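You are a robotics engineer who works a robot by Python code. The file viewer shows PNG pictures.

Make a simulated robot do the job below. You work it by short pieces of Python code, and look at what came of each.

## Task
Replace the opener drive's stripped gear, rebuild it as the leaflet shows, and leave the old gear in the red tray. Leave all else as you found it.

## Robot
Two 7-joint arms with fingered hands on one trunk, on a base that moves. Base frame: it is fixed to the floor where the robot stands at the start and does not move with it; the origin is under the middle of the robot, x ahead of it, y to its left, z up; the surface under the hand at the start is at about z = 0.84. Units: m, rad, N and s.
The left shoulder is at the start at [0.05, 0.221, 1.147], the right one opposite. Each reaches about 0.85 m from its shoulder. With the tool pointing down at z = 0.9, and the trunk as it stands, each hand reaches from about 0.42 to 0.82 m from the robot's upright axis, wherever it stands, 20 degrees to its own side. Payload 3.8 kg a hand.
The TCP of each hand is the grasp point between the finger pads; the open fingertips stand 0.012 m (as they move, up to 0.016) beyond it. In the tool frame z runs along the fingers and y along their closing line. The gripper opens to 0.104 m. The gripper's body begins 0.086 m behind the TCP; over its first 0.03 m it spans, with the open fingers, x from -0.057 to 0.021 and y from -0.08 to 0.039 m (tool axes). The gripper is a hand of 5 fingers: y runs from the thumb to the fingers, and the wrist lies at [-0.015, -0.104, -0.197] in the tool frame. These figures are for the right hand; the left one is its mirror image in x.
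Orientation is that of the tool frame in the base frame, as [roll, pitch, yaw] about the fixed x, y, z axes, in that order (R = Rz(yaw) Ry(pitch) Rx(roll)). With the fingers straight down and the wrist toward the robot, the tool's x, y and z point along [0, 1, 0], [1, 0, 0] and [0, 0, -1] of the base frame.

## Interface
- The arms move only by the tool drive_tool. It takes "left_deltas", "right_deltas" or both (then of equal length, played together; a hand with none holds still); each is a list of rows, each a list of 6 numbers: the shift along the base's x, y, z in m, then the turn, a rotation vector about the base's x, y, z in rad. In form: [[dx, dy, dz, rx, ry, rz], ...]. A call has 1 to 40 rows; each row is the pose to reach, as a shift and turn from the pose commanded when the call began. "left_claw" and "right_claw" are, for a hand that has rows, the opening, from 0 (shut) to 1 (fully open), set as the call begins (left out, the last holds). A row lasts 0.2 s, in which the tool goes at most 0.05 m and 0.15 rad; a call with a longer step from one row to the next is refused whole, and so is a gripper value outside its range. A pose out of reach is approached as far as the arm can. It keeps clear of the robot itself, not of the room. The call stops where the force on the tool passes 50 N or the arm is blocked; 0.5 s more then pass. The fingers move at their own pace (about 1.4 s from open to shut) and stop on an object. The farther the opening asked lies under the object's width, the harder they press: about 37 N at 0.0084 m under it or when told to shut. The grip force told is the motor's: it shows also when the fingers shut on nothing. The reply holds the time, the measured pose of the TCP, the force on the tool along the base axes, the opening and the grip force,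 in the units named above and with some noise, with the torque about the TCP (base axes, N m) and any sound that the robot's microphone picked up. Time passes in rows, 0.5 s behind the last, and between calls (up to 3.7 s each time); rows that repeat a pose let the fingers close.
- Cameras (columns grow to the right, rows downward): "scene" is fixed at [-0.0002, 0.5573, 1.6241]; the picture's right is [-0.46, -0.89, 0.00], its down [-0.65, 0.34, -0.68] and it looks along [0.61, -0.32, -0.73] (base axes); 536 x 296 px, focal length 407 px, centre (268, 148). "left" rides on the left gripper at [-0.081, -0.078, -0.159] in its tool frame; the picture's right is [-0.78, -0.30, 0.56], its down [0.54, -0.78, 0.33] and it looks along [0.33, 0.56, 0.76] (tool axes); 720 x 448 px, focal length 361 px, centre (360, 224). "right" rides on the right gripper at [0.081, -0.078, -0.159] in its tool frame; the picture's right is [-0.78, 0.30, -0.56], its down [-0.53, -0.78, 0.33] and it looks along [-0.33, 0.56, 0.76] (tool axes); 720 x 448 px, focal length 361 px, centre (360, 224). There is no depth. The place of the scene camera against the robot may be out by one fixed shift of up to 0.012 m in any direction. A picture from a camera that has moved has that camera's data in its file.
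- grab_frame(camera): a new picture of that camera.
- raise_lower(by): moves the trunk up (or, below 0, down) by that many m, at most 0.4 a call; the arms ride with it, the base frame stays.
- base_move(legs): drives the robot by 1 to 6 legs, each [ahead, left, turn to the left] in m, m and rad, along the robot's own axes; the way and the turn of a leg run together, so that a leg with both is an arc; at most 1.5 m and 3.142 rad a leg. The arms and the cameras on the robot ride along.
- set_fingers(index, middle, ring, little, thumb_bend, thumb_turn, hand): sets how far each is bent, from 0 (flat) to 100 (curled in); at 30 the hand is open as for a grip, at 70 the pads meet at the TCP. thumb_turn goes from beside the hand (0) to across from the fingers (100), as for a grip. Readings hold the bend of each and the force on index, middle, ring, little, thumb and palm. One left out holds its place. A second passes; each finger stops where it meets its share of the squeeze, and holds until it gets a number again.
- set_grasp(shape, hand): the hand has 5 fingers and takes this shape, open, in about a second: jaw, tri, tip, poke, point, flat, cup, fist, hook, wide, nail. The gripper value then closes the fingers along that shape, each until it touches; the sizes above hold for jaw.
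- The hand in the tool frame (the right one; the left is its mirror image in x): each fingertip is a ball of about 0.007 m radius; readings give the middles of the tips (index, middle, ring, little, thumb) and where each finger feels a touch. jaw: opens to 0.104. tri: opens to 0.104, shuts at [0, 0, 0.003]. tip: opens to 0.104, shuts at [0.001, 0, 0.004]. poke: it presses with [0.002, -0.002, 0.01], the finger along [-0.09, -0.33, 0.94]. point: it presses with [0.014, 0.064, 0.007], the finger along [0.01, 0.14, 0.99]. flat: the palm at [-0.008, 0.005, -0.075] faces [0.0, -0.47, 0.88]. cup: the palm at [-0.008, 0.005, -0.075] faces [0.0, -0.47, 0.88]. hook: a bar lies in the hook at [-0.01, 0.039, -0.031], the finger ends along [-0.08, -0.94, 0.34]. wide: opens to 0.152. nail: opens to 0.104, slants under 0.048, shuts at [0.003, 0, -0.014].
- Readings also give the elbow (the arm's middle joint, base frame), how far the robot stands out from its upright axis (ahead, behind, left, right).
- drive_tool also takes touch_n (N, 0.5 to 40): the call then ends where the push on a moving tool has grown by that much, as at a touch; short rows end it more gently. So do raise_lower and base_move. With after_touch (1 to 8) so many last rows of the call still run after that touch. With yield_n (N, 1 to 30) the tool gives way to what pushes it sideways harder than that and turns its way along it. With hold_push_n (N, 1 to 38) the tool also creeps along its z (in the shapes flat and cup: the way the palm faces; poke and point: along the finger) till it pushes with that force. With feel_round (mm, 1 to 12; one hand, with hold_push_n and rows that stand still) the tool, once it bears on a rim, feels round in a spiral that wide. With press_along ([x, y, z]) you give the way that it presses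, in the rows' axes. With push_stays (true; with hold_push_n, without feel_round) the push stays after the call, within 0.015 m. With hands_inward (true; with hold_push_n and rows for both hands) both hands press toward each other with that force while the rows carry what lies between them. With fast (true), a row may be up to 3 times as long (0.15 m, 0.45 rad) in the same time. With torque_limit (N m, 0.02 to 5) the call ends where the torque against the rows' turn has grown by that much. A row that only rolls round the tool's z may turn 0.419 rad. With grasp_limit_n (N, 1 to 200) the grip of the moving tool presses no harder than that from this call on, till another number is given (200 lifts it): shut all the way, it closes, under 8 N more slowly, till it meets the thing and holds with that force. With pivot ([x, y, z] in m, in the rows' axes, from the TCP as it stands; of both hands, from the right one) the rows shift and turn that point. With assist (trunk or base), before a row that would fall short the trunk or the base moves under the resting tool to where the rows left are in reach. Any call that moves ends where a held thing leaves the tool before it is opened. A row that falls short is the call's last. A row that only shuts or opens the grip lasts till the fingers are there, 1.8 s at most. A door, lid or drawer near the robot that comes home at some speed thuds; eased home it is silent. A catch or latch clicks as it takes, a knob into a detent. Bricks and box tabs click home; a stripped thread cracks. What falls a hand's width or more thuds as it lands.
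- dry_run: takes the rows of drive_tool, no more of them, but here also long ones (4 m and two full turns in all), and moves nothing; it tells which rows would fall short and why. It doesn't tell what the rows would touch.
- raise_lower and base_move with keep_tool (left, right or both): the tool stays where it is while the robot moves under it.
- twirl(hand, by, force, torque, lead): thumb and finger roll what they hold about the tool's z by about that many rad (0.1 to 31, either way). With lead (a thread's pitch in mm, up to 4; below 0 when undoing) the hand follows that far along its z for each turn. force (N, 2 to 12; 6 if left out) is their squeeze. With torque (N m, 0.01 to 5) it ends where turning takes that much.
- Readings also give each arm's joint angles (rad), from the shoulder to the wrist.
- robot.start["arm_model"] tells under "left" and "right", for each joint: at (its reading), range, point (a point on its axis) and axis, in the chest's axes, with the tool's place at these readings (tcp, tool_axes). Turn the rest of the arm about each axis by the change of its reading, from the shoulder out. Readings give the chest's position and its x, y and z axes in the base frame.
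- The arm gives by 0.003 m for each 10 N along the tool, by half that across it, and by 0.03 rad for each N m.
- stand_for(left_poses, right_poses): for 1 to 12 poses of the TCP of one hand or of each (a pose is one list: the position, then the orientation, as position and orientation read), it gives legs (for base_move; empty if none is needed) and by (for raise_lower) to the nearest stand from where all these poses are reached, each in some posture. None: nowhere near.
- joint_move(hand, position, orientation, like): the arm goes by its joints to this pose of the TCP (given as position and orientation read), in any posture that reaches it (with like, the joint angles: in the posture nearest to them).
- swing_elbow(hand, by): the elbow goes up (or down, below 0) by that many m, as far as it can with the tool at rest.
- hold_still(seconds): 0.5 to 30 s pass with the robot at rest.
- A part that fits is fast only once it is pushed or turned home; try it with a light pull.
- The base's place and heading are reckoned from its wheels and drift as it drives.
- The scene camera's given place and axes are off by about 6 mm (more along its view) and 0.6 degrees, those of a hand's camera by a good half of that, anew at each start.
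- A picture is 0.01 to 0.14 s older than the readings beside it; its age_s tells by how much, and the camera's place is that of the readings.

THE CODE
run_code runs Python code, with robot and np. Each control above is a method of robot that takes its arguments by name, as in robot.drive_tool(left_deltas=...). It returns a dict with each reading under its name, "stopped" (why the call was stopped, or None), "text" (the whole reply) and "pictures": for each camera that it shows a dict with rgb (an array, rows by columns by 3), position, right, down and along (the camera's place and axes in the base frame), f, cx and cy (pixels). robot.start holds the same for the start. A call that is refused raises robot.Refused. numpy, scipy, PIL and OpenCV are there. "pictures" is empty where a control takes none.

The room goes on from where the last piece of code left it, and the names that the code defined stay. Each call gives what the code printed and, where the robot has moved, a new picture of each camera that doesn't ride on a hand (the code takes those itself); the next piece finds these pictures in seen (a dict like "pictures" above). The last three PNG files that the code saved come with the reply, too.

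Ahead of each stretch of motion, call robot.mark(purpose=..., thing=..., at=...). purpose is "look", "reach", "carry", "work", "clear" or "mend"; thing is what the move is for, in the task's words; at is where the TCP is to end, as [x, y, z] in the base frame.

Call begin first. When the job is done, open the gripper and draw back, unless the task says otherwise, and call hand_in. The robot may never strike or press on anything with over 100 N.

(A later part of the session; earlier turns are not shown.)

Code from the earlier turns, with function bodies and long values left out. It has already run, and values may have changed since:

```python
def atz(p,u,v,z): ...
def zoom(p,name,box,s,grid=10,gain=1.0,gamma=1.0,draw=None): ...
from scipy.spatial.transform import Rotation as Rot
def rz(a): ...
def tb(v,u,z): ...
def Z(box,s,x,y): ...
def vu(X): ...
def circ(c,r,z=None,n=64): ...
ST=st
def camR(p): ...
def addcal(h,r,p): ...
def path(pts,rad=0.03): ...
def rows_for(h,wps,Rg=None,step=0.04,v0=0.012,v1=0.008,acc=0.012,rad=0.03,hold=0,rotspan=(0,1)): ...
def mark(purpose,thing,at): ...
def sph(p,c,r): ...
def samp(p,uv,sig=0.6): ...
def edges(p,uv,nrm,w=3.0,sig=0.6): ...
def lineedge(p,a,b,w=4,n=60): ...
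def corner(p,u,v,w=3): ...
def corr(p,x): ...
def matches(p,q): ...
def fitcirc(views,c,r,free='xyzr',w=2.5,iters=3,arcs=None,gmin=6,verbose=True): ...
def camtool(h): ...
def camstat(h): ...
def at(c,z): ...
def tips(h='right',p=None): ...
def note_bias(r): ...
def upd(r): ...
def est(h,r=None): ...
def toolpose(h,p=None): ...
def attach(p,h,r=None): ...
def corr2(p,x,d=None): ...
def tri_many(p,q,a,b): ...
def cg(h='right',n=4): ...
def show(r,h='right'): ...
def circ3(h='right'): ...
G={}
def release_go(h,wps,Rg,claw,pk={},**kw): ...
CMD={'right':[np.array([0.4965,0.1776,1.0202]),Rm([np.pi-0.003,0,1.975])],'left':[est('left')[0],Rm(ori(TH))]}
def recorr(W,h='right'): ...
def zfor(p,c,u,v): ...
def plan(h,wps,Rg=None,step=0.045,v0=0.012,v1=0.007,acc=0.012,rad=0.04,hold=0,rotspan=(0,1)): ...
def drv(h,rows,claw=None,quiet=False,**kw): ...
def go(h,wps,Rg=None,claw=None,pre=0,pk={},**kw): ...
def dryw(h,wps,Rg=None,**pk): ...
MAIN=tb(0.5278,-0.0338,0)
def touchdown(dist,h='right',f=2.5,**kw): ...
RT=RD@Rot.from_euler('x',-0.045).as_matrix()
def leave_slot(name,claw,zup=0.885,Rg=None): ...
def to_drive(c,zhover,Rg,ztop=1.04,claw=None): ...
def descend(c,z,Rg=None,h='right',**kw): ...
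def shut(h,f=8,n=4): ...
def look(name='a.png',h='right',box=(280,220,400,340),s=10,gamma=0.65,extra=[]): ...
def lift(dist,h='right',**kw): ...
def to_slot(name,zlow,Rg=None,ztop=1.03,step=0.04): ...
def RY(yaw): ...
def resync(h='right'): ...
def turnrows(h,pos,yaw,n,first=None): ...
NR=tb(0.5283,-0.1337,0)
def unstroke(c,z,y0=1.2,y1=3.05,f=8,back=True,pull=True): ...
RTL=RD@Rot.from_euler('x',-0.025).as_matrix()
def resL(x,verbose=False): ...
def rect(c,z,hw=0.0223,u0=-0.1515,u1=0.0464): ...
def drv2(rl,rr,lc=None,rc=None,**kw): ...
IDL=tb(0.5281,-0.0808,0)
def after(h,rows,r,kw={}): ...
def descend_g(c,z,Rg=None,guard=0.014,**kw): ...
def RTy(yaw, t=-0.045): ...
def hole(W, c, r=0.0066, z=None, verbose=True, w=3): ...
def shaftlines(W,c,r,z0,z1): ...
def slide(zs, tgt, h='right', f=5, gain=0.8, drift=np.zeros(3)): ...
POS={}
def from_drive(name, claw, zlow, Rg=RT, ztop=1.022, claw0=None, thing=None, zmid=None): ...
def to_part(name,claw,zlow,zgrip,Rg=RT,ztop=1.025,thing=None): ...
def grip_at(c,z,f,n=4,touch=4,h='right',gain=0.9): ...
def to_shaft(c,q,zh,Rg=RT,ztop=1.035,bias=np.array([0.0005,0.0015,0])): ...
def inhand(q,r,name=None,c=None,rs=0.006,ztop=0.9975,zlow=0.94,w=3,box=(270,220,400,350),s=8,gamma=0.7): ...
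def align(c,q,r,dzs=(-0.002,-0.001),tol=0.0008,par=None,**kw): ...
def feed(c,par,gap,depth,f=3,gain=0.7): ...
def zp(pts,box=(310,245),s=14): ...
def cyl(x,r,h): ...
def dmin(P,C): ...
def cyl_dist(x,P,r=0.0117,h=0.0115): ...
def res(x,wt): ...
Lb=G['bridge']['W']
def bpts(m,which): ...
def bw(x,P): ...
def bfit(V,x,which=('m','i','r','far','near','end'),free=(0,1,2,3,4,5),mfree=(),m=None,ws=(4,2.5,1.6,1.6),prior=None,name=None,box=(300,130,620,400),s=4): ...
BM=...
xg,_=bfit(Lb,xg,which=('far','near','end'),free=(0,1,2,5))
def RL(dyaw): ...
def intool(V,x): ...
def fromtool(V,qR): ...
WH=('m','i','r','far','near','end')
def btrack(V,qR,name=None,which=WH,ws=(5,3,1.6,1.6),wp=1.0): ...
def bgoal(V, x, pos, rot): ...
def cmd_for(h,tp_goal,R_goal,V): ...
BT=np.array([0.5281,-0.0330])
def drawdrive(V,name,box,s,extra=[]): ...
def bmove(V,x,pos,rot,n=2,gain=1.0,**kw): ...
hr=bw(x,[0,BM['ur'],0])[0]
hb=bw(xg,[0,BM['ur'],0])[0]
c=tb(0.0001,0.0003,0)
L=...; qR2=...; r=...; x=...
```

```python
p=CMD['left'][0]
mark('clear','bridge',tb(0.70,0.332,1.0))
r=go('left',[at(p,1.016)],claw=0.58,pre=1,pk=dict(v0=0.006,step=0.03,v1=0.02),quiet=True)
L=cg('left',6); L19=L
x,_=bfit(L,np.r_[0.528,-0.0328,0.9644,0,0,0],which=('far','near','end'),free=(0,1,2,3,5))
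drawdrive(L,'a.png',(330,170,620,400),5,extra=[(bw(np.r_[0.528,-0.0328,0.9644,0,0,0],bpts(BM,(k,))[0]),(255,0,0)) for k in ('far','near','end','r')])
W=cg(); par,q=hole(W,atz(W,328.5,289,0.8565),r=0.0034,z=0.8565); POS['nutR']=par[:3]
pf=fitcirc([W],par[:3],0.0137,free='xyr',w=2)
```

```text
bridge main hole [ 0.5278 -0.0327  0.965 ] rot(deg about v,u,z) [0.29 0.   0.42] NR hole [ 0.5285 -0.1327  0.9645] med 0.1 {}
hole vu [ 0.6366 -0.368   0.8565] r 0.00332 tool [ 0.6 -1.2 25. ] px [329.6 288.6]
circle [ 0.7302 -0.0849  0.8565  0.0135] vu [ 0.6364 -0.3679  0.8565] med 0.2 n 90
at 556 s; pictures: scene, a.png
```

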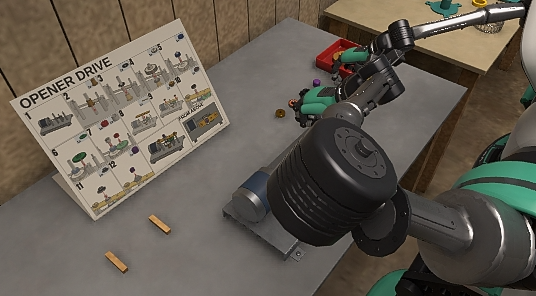

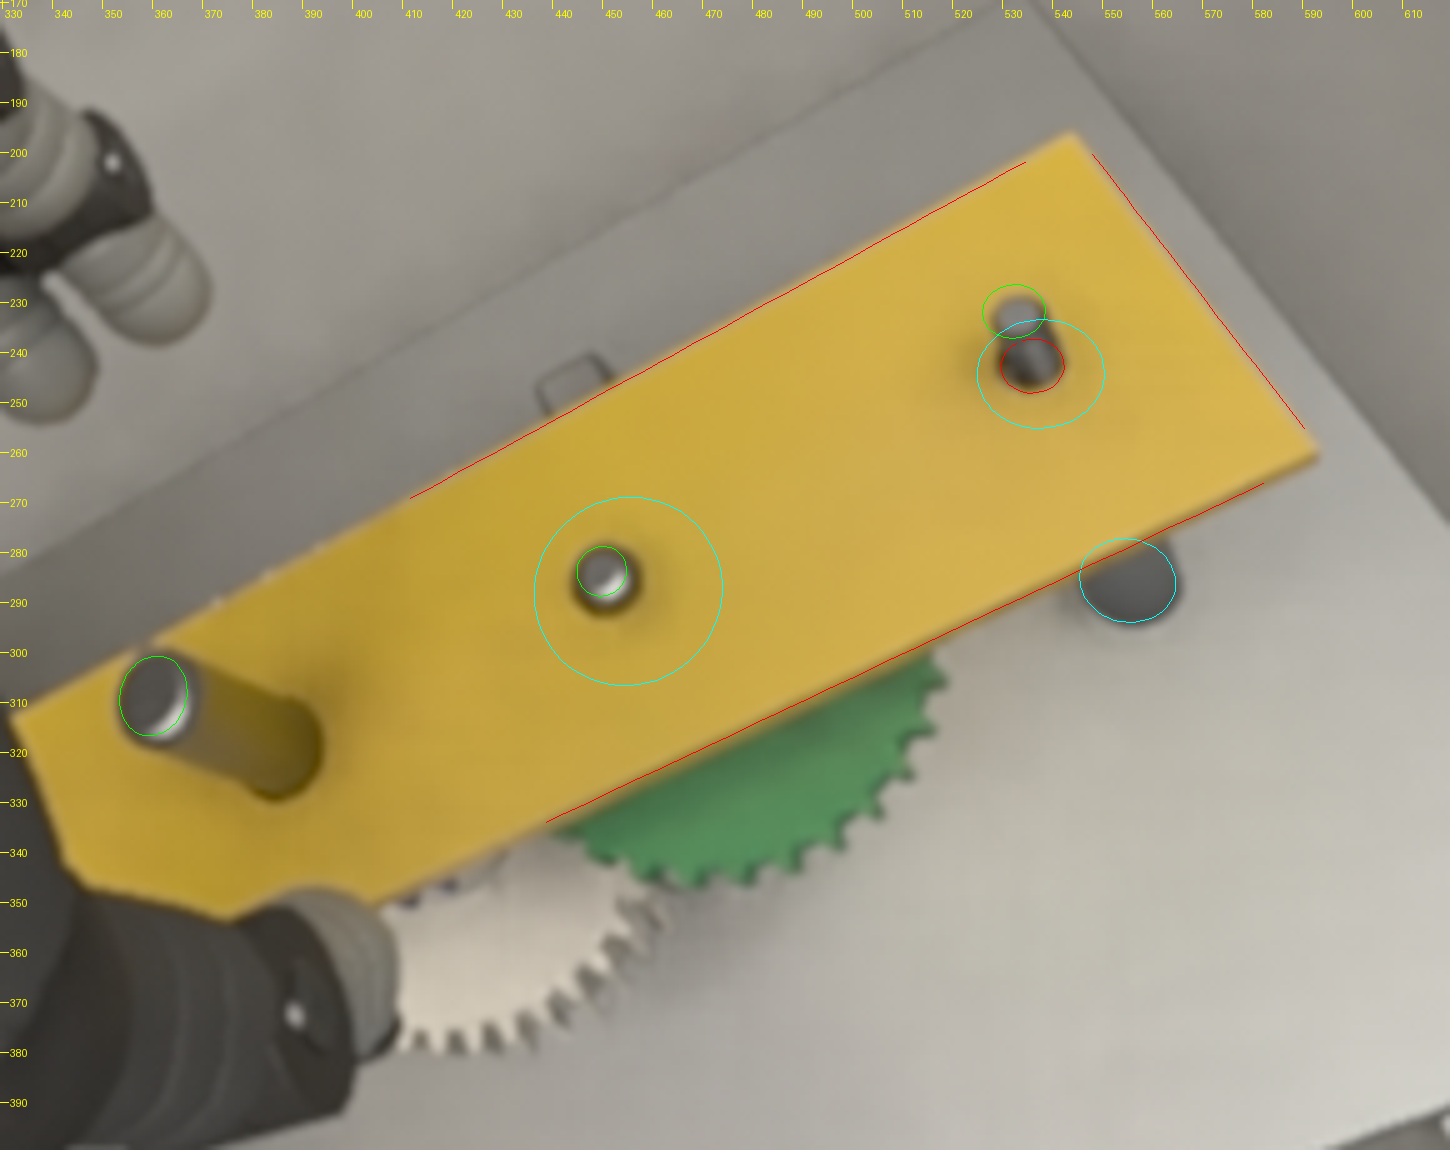

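```python
c=POS['nutR']+tb(0.0008,0,0)
e=est('right')[0]; d=at(c,0.865)-e
rr=plan('right',[CMD['right'][0]+d],None,step=0.004,v0=0.002,acc=0.001,v1=0.002)
p=CMD['left'][0]; LW=tb(0.70,0.335,1.0)
rl=plan('left',[at(p+(LW-p)*0.12,1.035),at(p+(LW-p)*0.6,1.03),LW],RTL,step=0.045,v0=0.02,v1=0.015)
r=drv2(rl,rr)
mark('reach','thumb nut',at(c,0.8552))
r=grip_at(c,0.855,8)
W=cg(); tp,Rt=W['tool']
par,q=hole(W,at(par,0.8565),r=0.0034,z=0.8565,w=4)
G['nutR2']={'p':tp,'W':W,'q':q}
zoom(W,'b.png',(290,220,400,340),8,gamma=0.7,draw=[(circ(par[:3],par[3]),(255,255,0)),(circ(par[:3],0.0137,0.8475),(0,255,0)),(circ(par[:3],0.0137,0.8565),(0,255,0))])
```

```text
t 558.6 stopped: None | pos [0.5096, 0.5871, 1.0011] est [0.5089 0.5855 1.0019] vu [0.6996 0.3353] ori [3.119, 0.002, 1.977]
   F [-0.2, 0.2, 0.4] Fvu [-0.1  0.3  0.4] T [0.0, 0.02, -0.02] w 0.0606 grip 0.0 ff [0.1, 0.0, 0.0, 0.1, 0.0, 0.1] tips [[-0.0087, 0.0378, 0.0035], [0.0082, 0.0375, 0.0043], [-0.0007, -0.0375, 0.0031]]
   rows 12 cmd [0.5094 0.5855 1.    ] est-cmd mm [-0.5  0.1  1.9] q [-0.78, 1.944, 0.836, 1.447, 1.684, -0.829, 0.204]
t 558.6 stopped: None | pos [0.7325, -0.0819, 0.8662] est [ 0.7319 -0.0827  0.8663] vu [ 0.6389 -0.3666] ori [3.096, 0.001, 1.977]
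   F [-0.4, 0.1, 0.6] Fvu [-0.3  0.3  0.6] T [-0.01, -0.01, 0.0] w 0.0425 grip 0.1 ff [0.0, 0.0, 0.0, 0.0, 0.0, 0.1] tips [[0.0094, 0.0294, 0.0036], [-0.0072, 0.0289, 0.004], [0.0006, -0.0299, 0.0033]]
   rows 12 cmd [ 0.7325 -0.0844  0.8655] est-cmd mm [-0.6  1.7  0.8] q [1.632, 1.187, -1.773, 1.981, -2.328, 0.918, -2.047]
down [ 0.6371 -0.3684  0.856 ] None [0.7, 0.3, 0.6]
grip t 561.7 [ 0.637  -0.3682  0.855 ] ff [2.4, 3.5, 0.0, 0.0, 5.5, 0.0] w 0.0206 F [0.2, 0.18, 0.06] touch [[0.0047, 0.012, 0.0033], [-0.0073, 0.0108, 0.0039], None, None, [0.0018, -0.014, 0.003]]
hole vu [ 0.6361 -0.3679  0.8565] r 0.0033 tool [ 0.3 -0.8 -1.6] px [354.6 278.6]
at 562 s; pictures: scene, b.png
```

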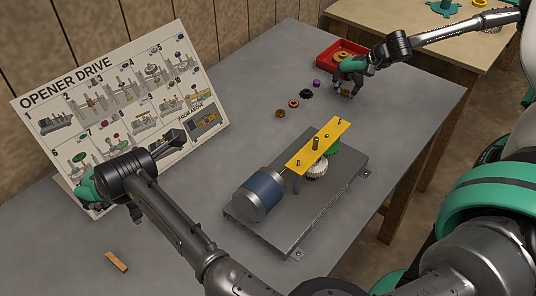

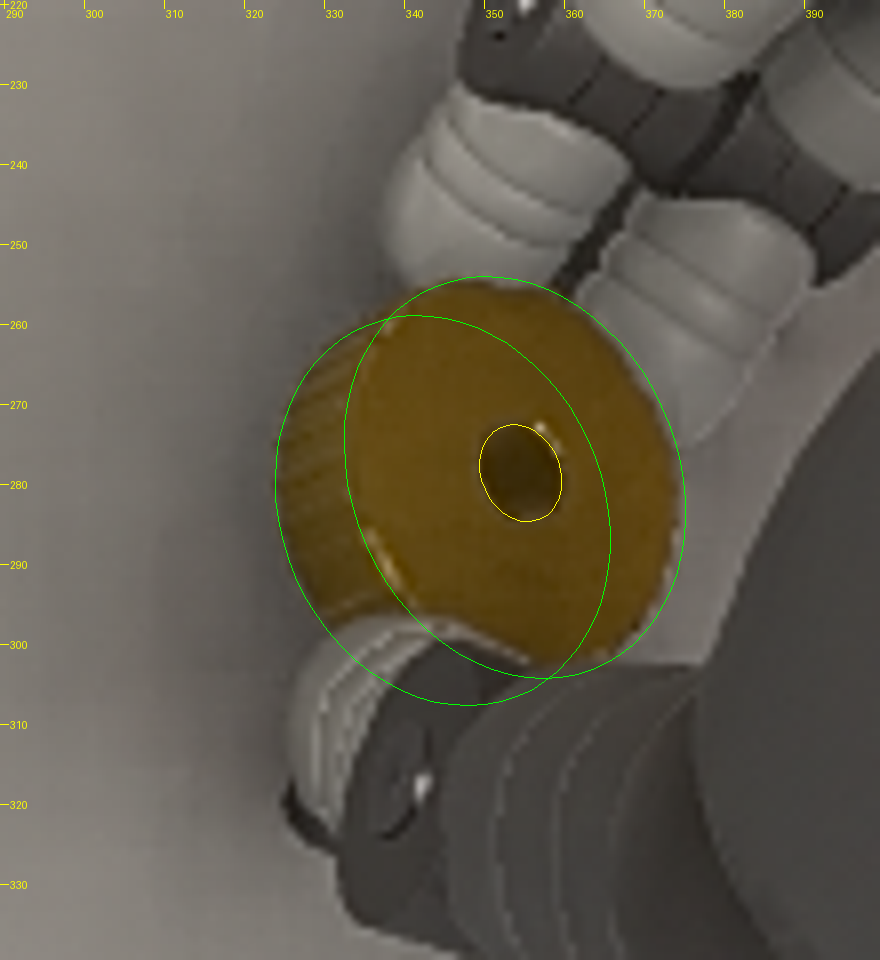

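```python
mark('carry','thumb nut',at(NR,0.983))
to_shaft(NR,q,1.016,ztop=1.025,bias=np.array([-0.0008,0.0012,0]))
W,par,q=inhand(q,0.0033,None,NR)
def studdraw(W,c,par,name,box=(280,240,390,330),s=10):
    zoom(W,name,box,s,gamma=0.7,draw=[(circ(par[:3],par[3]),(255,0,0)),(circ(c,0.0035,0.9645),(0,255,0)),(circ(c,0.0024,0.980),(0,255,0))]+shaftlines(W,c,0.003,0.9645,0.979)+[(circ(IDL,0.003,0.968),(0,255,255)),(circ(MAIN,0.0065,0.9645),(0,255,255))])
studdraw(W,NR,par,'a.png',box=(230,230,390,330),s=8)
```

```text
hole vu [ 0.5274 -0.1321  1.0177] r 0.00345 tool [ 0.3 -0.4 -1.5] px [354.8 277.9]
   TCP [ 0.5279 -0.1324  1.0162] err [-1.  -0.2  0.2] ff [3.5, 4.9, 0.0, 0.0, 7.7, 0.0] hole-c [-0.9  1.6]
at 565 s; pictures: scene, a.png
```

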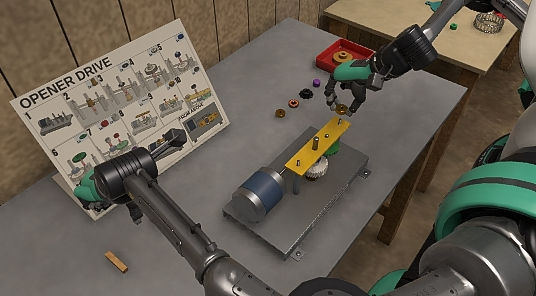

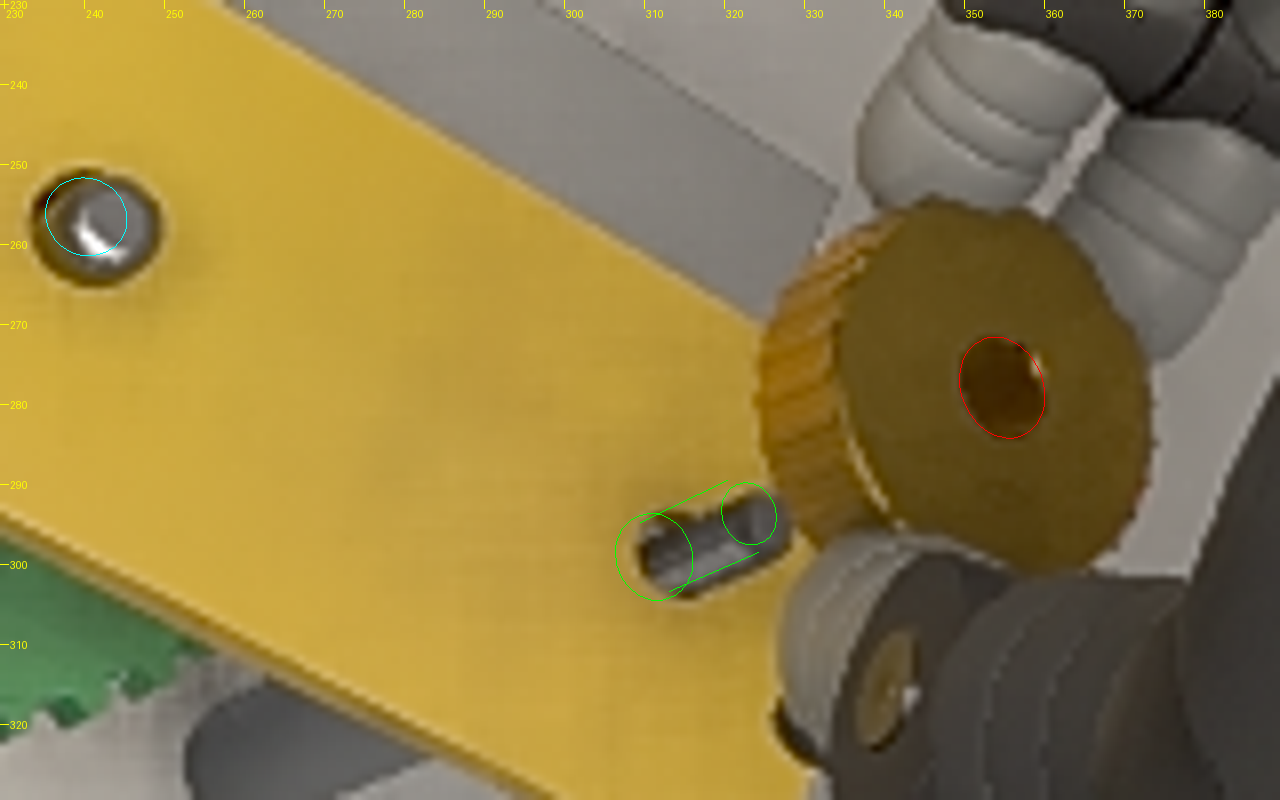

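```python
zoom(W,'a.png',(303,284,335,310),30,gamma=0.7)
st=atz(W,325.4,294.2,0.9797); sb=atz(W,314.2,299.0,0.9645); print('stud',vu(st),vu(sb))
def idl(W,c0=None):
    return fitcirc([W],at(IDL if c0 is None else c0,0.9645),0.0044,free='xy',w=3.5,iters=4,verbose=False,arcs=[[(-110,110)]])[:3]
I0=idl(W,IDL+tb(0,-0.0015,0)); print('idler hole',vu(I0))
zoom(W,'b.png',(226,243,258,273),28,gamma=0.7,draw=[(circ(I0,0.0044),(255,0,0))])
```

```text
stud [ 0.5289 -0.1354  0.9797] [ 0.5293 -0.1355  0.9645]
idler hole [ 0.5288 -0.0819  0.9645]
at 565 s; pictures: a.png, b.png
```

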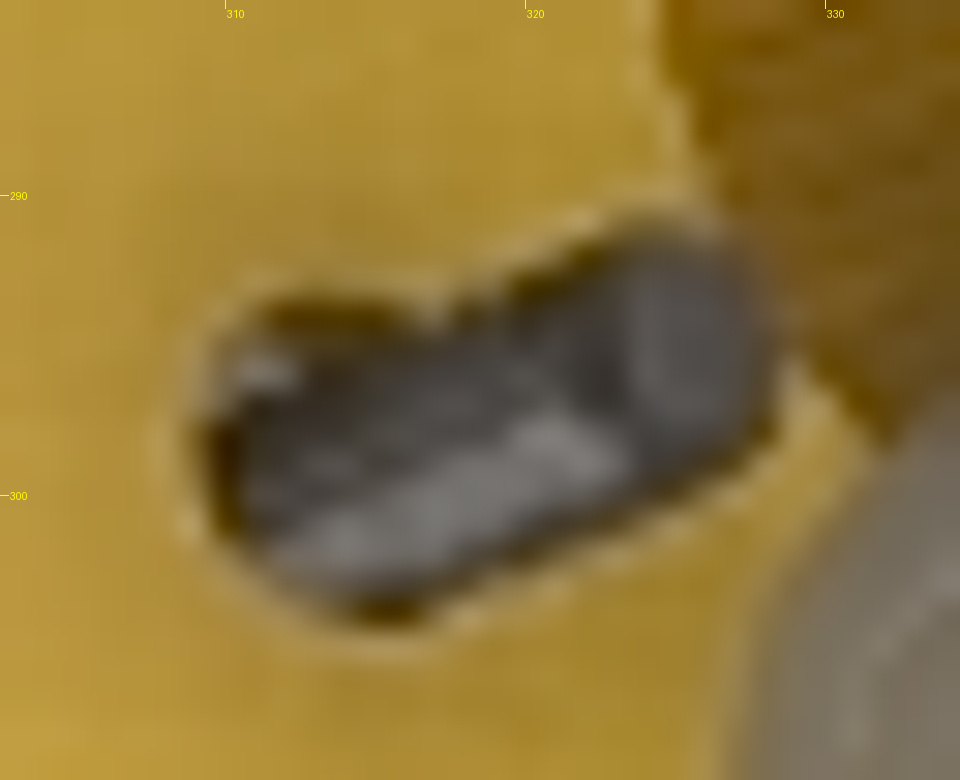

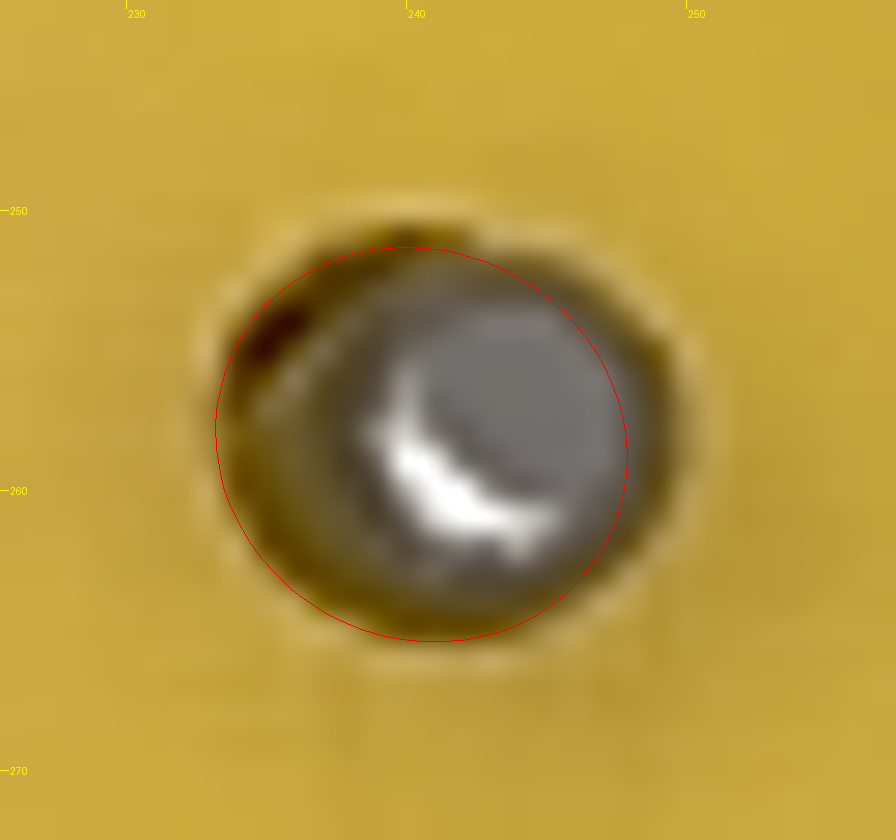

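```python
SR=tb(-0.0001,-0.0535,0)
tg=at(I0+SR,0); d=at(tg-par[:3],0)+[0,0,0.9995-W['tool'][0][2]]
drv('right',[np.r_[d[:2],d[2]*0.55],np.r_[d[:2],d[2]*0.9],d],quiet=True)
W,par,q=inhand(q,0.0033,None,tg); I1=idl(W,I0); tg=at(I1+SR,0); print('idler',vu(I1),'nut-stud mm',(vu(par[:3]-tg)[:2]*1000).round(2))
studdraw(W,tg,par,'a.png',box=(230,230,390,330),s=8)
```

```text
hole vu [ 0.5292 -0.1353  1.0017] r 0.00328 tool [ 0.5 -0.4 -1.5] px [354.5 277.8]
   TCP [ 0.5297 -0.1358  1.0002] err [-0.5 -0.1  0.8] ff [3.5, 4.9, 0.0, 0.1, 7.8, 0.0] hole-c [0.5 0.2]
idler [ 0.5281 -0.0815  0.9645] nut-stud mm [ 1.19 -0.24]
at 566 s; pictures: scene, a.png
```

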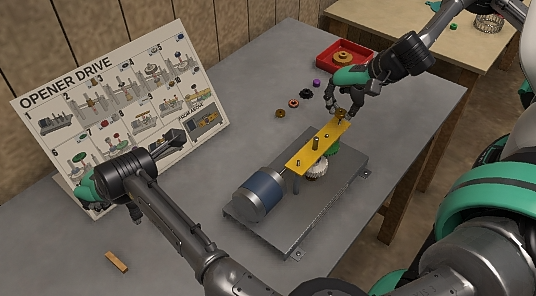

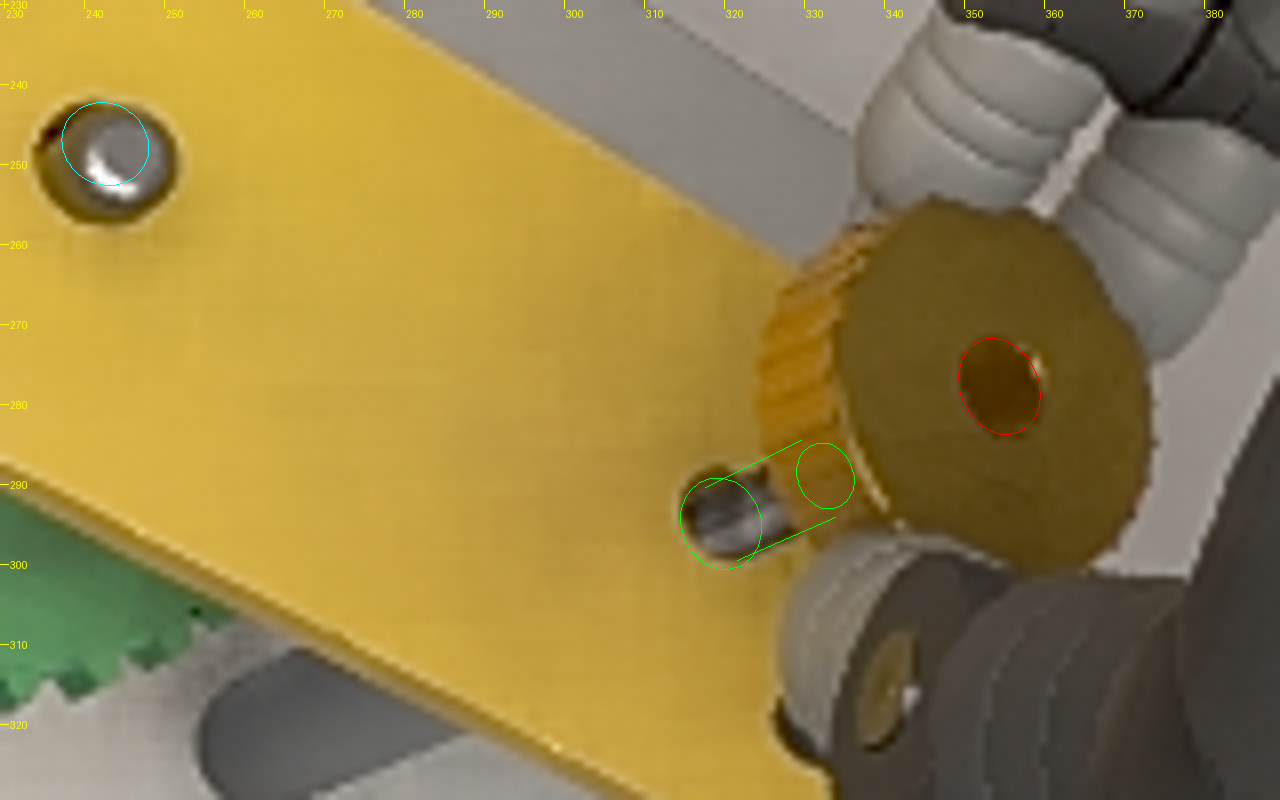

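```python
c=tb(-0.0008,0.0002,0)
r=drv('right',[c+[0,0,-z] for z in (0.003,0.005,0.007,0.009,0.012,0.015,0.018,0.021)],touch_n=3)
W,par,q2=inhand(q,0.0033,None,tg); I1=idl(W,I1); tg=at(I1+SR,0); print('idler',vu(I1),'nut-stud mm',(vu(par[:3]-tg)[:2]*1000).round(2))
studdraw(W,tg,par,'a.png',box=(230,220,390,330),s=8)
```

```text
t 567.7 stopped: stopped in row 8 (right hand): the force on the tool changed by as much as was asked; the commanded pose now lies on the row's line, as far along as the tool got | pos [0.5376, 0.0865, 0.9839] est [0.5374 0.0856 0.9835] vu [ 0.5272 -0.1349] ori [3.096, -0.001, 1.979]
   F [-1.7, 1.0, -0.9] Fvu [-1.2  1.6 -0.9] T [-0.01, 0.02, 0.03] w 0.0202 grip 6.7 ff [2.9, 3.5, 0.1, 0.0, 7.1, 0.0] tips [[0.0085, 0.0155, 0.0041], [-0.0097, 0.0155, 0.0037], [-0.0004, -0.019, 0.0026]]
  > right_touch: [[0.0062, 0.0116, 0.0023], [-0.0078, 0.0116, 0.004], -, -, [0.0008, -0.0137, 0.0038]]
  > stopped in row 8 (right hand): the force on the tool changed by as much as was asked; the commanded pose now lies on the row's line, as far along as the tool got
   rows 8 cmd [0.5398 0.0857 0.9835] est-cmd mm [-2.3 -0.   0. ] q [1.871, 0.616, -1.641, 2.25, -2.138, 1.555, -1.489]
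hole vu [ 0.5264 -0.1342  0.9851] r 0.00327 tool [ 0.7 -0.8 -1.6] px [354.1 278.2]
   TCP [ 0.5272 -0.1349  0.9835] err [-2.3 -0.   0. ] ff [2.9, 3.5, 0.1, 0.0, 7.1, 0.0] hole-c [-1.6  0.9]
idler [ 0.5275 -0.0812  0.9645] nut-stud mm [-1.01  0.52]
at 568 s; pictures: scene, a.png
```

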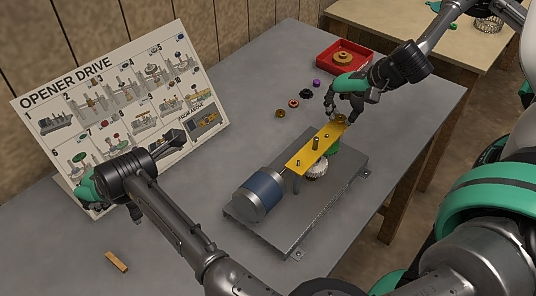

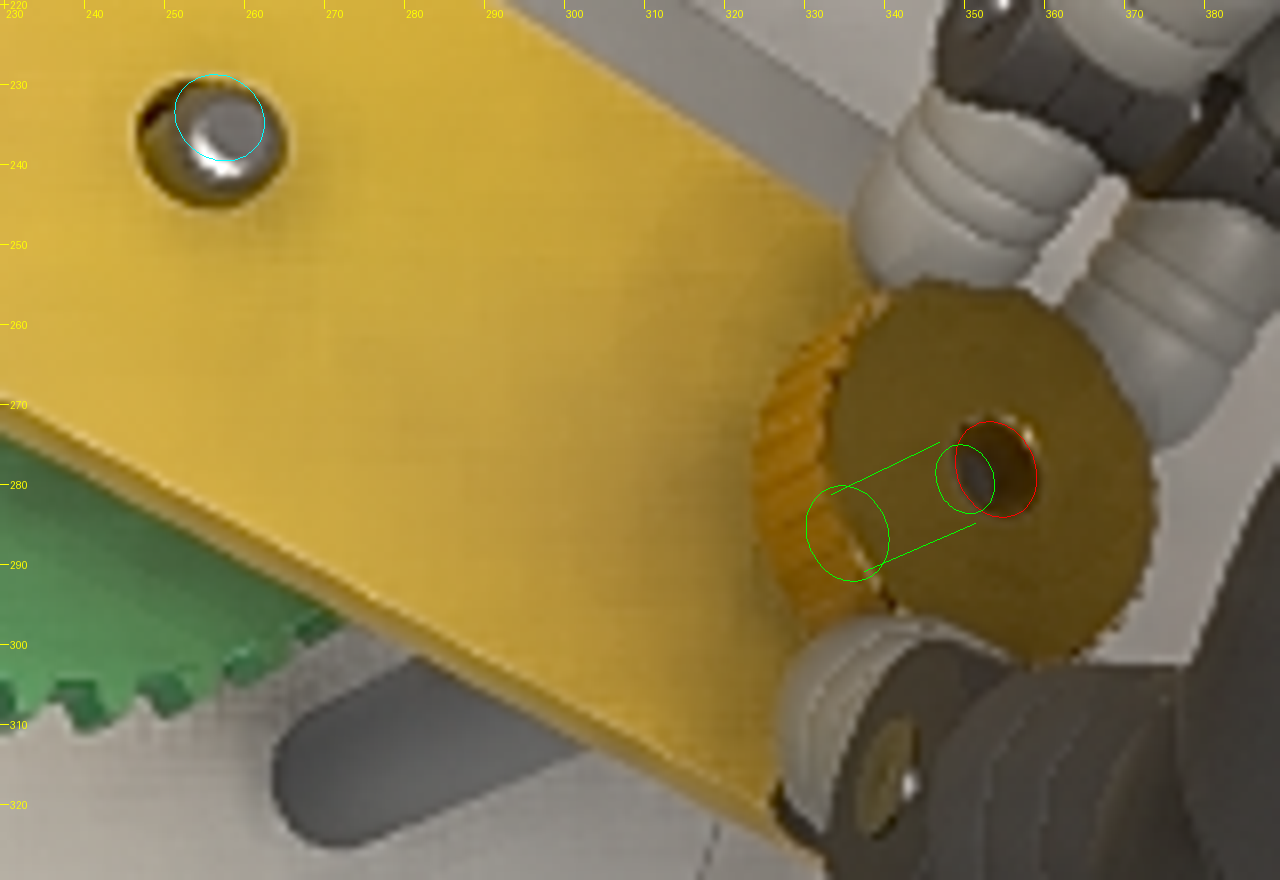

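```python
QN=np.array([0.0004,-0.0006,0])
def trows(c,z,yaw,n,first=None):
    p0,R0=CMD['right']; R1=RTy(yaw); rv=Rot.from_matrix(R1@R0.T).as_rotvec(); d=at(c,z)-at(R1@QN,0)-p0
    return [list(np.r_[d*min(1,(i+1)/(first or n)),rv*(i+1)/n]) for i in range(n)]
def heard(r): return [l for l in r['text'].split('\n') if l.startswith('heard')]
def rep(tag,r):
    print(tag,'t',r['t'],'STOP '+r['stopped'][:90] if r['stopped'] else '',vu(est('right')[0]),'yaw',r['right_orientation'][2],'F',r.get('right_mean force') or r['right_force'],'Tz',r['right_ft_torque'][2],'ff',[r['right_finger forces'][i] for i in (0,1,4)],heard(r))
CR=tb(0.5280,-0.1340,0)
print(vu(G['nutR']['cmd'][0]) if np.ndim(G['nutR']['cmd'][0]) else vu(G['nutR']['cmd']),vu(G['nutR']['p']),vu(CMD['right'][0]))
mark('work','thumb nut',at(NR,0.9785))
rows=trows(CR,0.9825,1.2,4,first=2)
print(robot.dry_run(right_deltas=rows)['text'][:200])
r=drv('right',rows,quiet=True,torque_limit=0.15); rep('turn',r)
print([l for l in r['text'].split('\n') if 'joints allow' in l], r['right_joint angles'])
print(robot.dry_run(right_deltas=trows(CR,0.9830,3.05,5))['text'][:300])
```

```text
[ 0.5283 -0.1337  0.979 ] [ 0.5305 -0.1337  0.9776] [ 0.5294 -0.1358  0.9835]
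every row is in reach
right fingertips at the last pose, as now bent (base frame): [[0.556, 0.089, 0.98], [0.548, 0.072, 0.98], [0.522, 0.065, 1.049], [0.515, 0.055, 1.054], [0.52, 0.093, 0.979]]
turn t 569.0  [ 0.5259 -0.1331  0.9833] yaw 1.193 F [0.4, 2.2, 1.3] Tz 0.06 ff [3.4, 3.5, 7.2] []
["right joints allow a turn about the tool's z of: [4.363, -1.92]"] [2.009, 0.286, -1.775, 1.97, -1.799, 1.874, -0.749]
every row is in reach
right fingertips at the last pose, as now bent (base frame): [[0.53, 0.104, 0.981], [0.548, 0.103, 0.98], [0.562, 0.078, 1.049], [0.574, 0.075, 1.054], [0.537, 0.068, 0.98]]
at 569 s; pictures: scene
```

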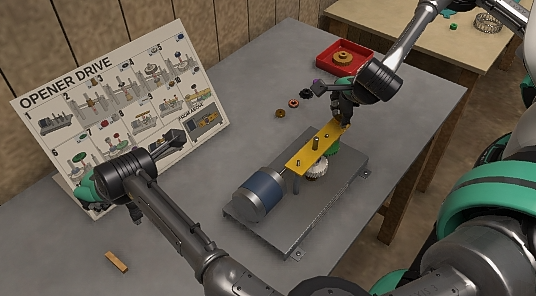

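```python
def stroke(c,z,push=0.0007,f=8,tl=0.15,pull=False,y0=3.05,y1=1.2,n=6,back=True):
    if back:
        rows=trows(c,z,y0,5,first=2); r=drv('right',[list(np.r_[0,0,rows[1][2],0,0,0])]+rows,claw=0.37,quiet=True)
    e0=vu(est('right')[0])
    lead=(y0-y1)/6.283*0.001
    rows=trows(c,z-lead-push,y1,n,first=2)
    r=drv('right',[[0.]*6]*2+rows,claw=0.0,grasp_limit_n=f,torque_limit=tl,quiet=True); print(e0,end=' '); rep('turn',r)
    if pull and not r['stopped']:
        r2=drv('right',[[0,0,0.0035+push]]*3,quiet=True); rep('  pull',r2)
    return r
r=stroke(CR,0.9833)
r=stroke(CR,0.9830,pull=True)
W=look('a.png',box=(290,220,400,340),s=8,gamma=0.7)
```

```text
[ 0.5281 -0.134   0.9842] turn t 574.2  [ 0.5275 -0.133   0.9826] yaw 1.197 F [-1.4, 1.5, 1.7] Tz 0.05 ff [3.4, 3.6, 7.4] []
[ 0.5275 -0.1322  0.9828] turn t 579.7  [ 0.5271 -0.1355  0.9824] yaw 1.195 F [-0.2, 2.1, -0.1] Tz -0.01 ff [3.5, 3.9, 6.7] []
  pull t 580.7  [ 0.5271 -0.1357  0.9848] yaw 1.2 F [-0.05, -0.6, -4.59] Tz -0.04 ff [2.2, 3.9, 6.0] []
at 581 s; pictures: scene, a.png
```

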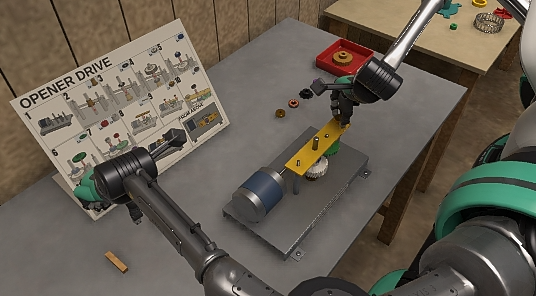

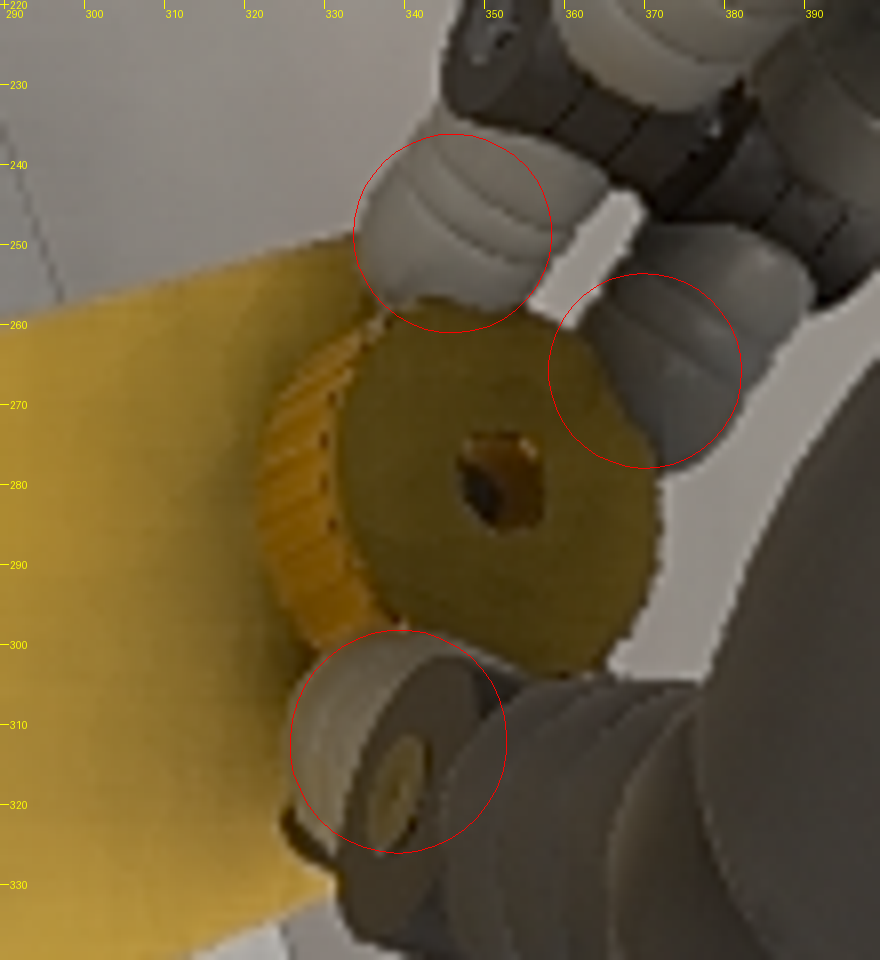

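```python
z=0.9827; nst=0
for i in range(11):
    r=stroke(CR,z,push=0.0002); z-=0.0003; nst+=1
    if r['stopped'] or abs(r['right_ft_torque'][2])>0.1: break
W=look('a.png',box=(290,220,400,340),s=8,gamma=0.7); print(z,nst)
```

```text
[ 0.5272 -0.1342  0.9838] turn t 585.6  [ 0.5283 -0.1343  0.984 ] yaw 1.2 F [0.2, 2.9, 1.5] Tz -0.01 ff [5.7, 3.2, 7.6] []
[ 0.5283 -0.1332  0.9827] turn t 591.0  [ 0.5271 -0.1329  0.9823] yaw 1.197 F [-1.3, 0.0, 0.2] Tz 0.04 ff [4.0, 2.6, 7.3] []
[ 0.5277 -0.1331  0.9826] turn t 596.4  [ 0.5268 -0.1348  0.9822] yaw 1.198 F [0.9, 0.4, 0.2] Tz 0.05 ff [5.8, 3.2, 7.6] []
[ 0.529  -0.1333  0.9822] turn t 601.9  [ 0.5289 -0.1342  0.983 ] yaw 1.193 F [0.4, 2.1, 1.8] Tz 0.06 ff [4.8, 3.5, 7.4] []
[ 0.5284 -0.133   0.9824] turn t 607.4  [ 0.5273 -0.1349  0.9819] yaw 1.199 F [-2.5, -0.6, 0.7] Tz 0.03 ff [3.4, 4.6, 8.4] []
[ 0.5281 -0.133   0.9804] turn t 613.1  [ 0.5267 -0.134   0.9805] yaw 1.195 F [-0.2, 0.2, -0.2] Tz 0.03 ff [4.2, 4.1, 8.3] []
[ 0.5272 -0.1339  0.9805] turn t 618.6  [ 0.5272 -0.1333  0.9803] yaw 1.197 F [-2.0, 1.3, 0.3] Tz 0.04 ff [2.6, 2.7, 7.6] []
[ 0.5281 -0.1322  0.9804] turn t 624.1  [ 0.5288 -0.1346  0.9814] yaw 1.199 F [-0.6, -2.1, 0.2] Tz 0.01 ff [6.5, 3.4, 8.1] []
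[ 0.5274 -0.1331  0.9808] turn t 629.6  [ 0.5266 -0.1344  0.9795] yaw 1.195 F [0.1, 1.6, 0.3] Tz 0.07 ff [5.0, 3.6, 8.5] []
[ 0.5269 -0.1327  0.9794] turn t 635.4  [ 0.5276 -0.1334  0.9792] yaw 1.195 F [1.2, 0.2, -0.6] Tz -0.02 ff [6.3, 3.8, 7.9] []
[ 0.528  -0.1333  0.9803] turn t 641.0  [ 0.5272 -0.1351  0.9802] yaw 1.2 F [-1.0, -1.0, -0.7] Tz 0.07 ff [2.9, 3.4, 7.4] []
0.9794000000000004 11
at 641 s; pictures: scene, a.png
```

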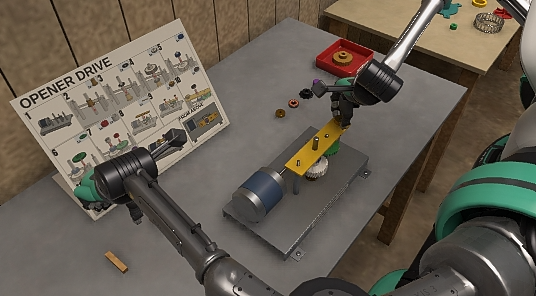

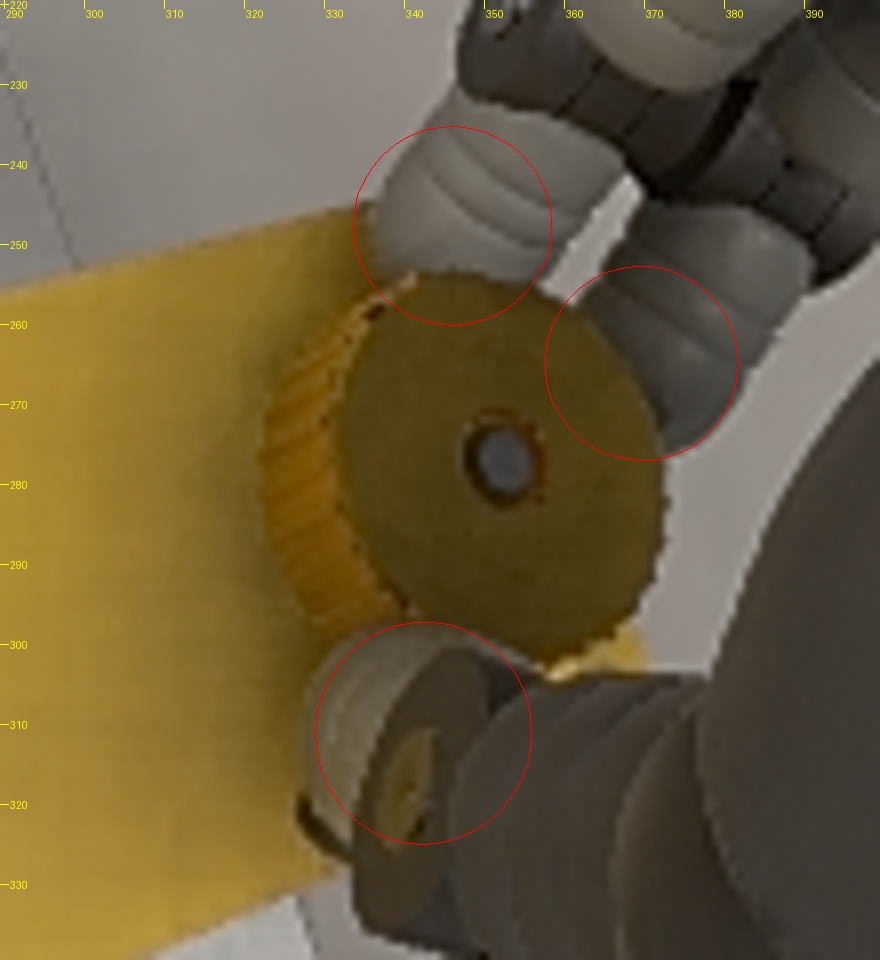

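```python
for i in range(3):
    r=stroke(CR,max(z,0.9788),push=0.0,f=10); z-=0.0003; nst+=1
    if r['stopped'] or abs(r['right_ft_torque'][2])>0.1: break
print(r['text'].split('\n')[-1])
W=look('a.png',box=(290,220,400,340),s=8,gamma=0.7); print(z,nst)
zoom(G['nutR']['W'],'b.png',(290,220,400,340),8,gamma=0.7)
```

```text
[ 0.53   -0.1337  0.9813] turn t 646.5  [ 0.5278 -0.1342  0.9802] yaw 1.201 F [0.0, -1.0, 0.7] Tz 0.03 ff [6.6, 3.9, 9.9] []
[ 0.527  -0.132   0.9803] turn t 652.5 STOP stopped in row 8 (right hand): the torque grew by the amount asked; the commanded pose is  [ 0.5284 -0.1335  0.98  ] yaw 1.203 F [0.8, 0.7, 0.0] Tz 0.18 ff [6.7, 4.8, 9.1] []
stopped in row 8 (right hand): the torque grew by the amount asked; the commanded pose is now the measured one
0.9788000000000004 13
at 652 s; pictures: scene, a.png, b.png
```

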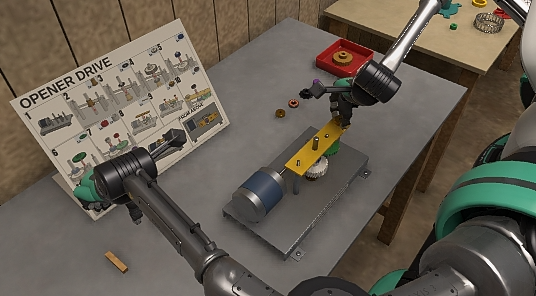

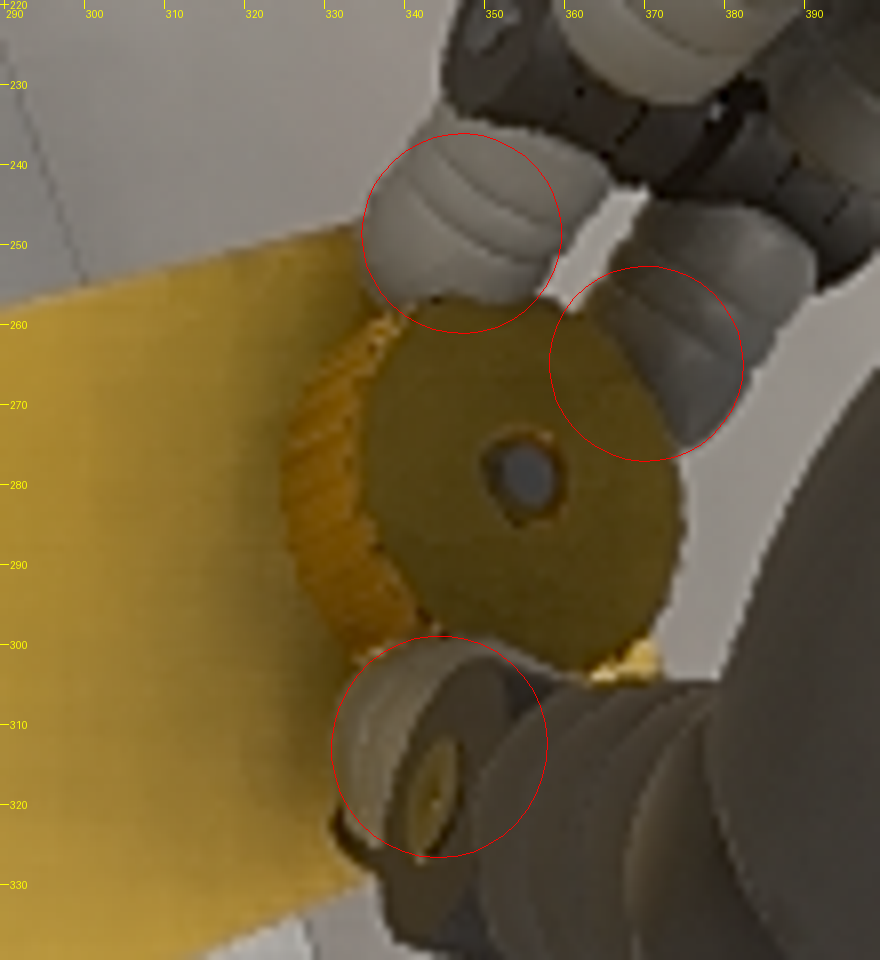

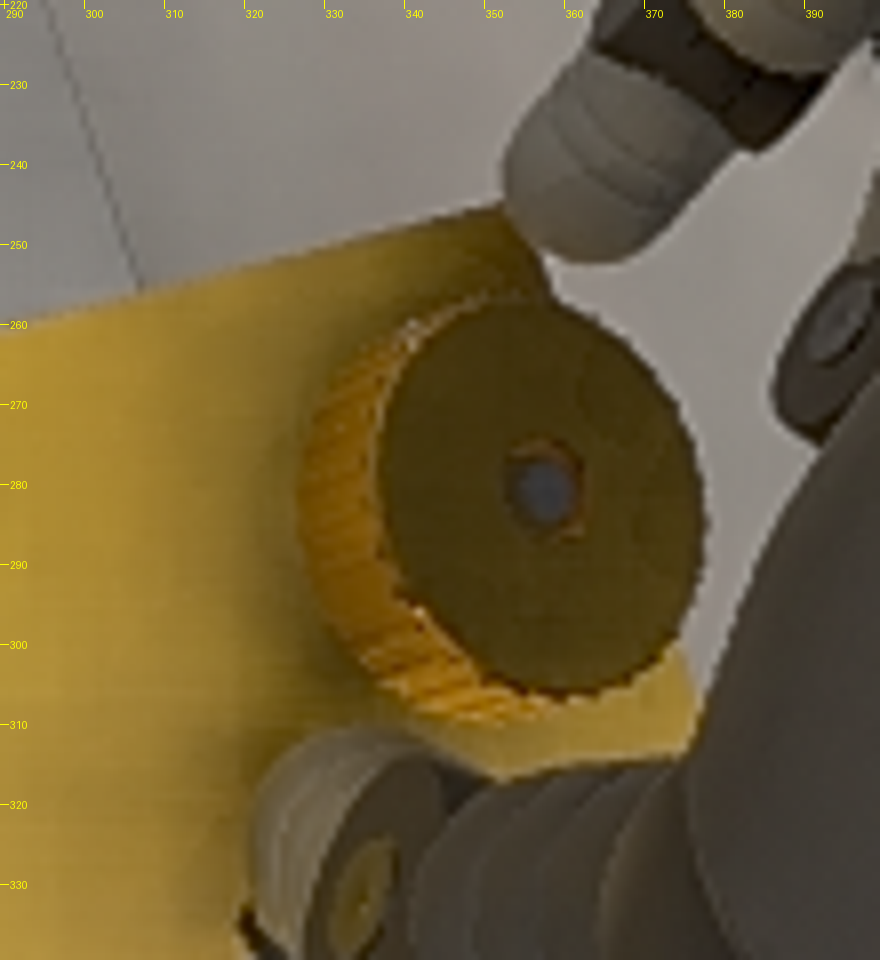

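```python
print(CMD['right'][0],est('right')[0],Rot.from_matrix(CMD['right'][1]).as_euler('xyz'),ST['right_orientation'])
p=CMD['right'][0]; c=POS['nutL']
mark('clear','thumb nut',at(p,1.0))
go('right',[at(p,1.003)],claw=0.43,pre=1,quiet=True,pk=dict(v0=0.008,step=0.02,v1=0.016))
Wa=cg(); zoom(Wa,'a.png',(270,240,390,350),8,gamma=0.7)
mark('reach','thumb nut',at(c,0.855))
p=CMD['right'][0]
wps=[at(p+(c-p)*0.55,1.005),at(c,0.93),at(c,0.879)]
assert dryw('right',wps,RT)
go('right',wps,RT,pk=dict(step=0.045,rad=0.04,v0=0.02,v1=0.006))
W=look('b.png',box=(270,220,400,350),s=8,gamma=0.8,extra=[(circ(POS['nutL'],0.0035),(0,255,0))])
par,q=hole(W,POS['nutL'],r=0.0034,z=0.8565,w=4)
```

```text
[0.5382 0.0867 0.979 ] [0.538  0.0873 0.98  ] [3.0966 0.     2.7668] [3.095, 0.004, 1.203]
dry: right hand would fall short: row 9, 10 (row 9: the arm is stretched; short by 0.009 m and 0.035 rad; the last pose is in reach with the trunk moved by -0.15 m; with assist the robot looks for a place from which the rows are in reach)
Traceback (most recent call last):
  File "code134", line 9, in <module>
    assert dryw('right',wps,RT)
           ~~~~^^^^^^^^^^^^^^^^
AssertionError
at 655 s; pictures: scene, a.png
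```

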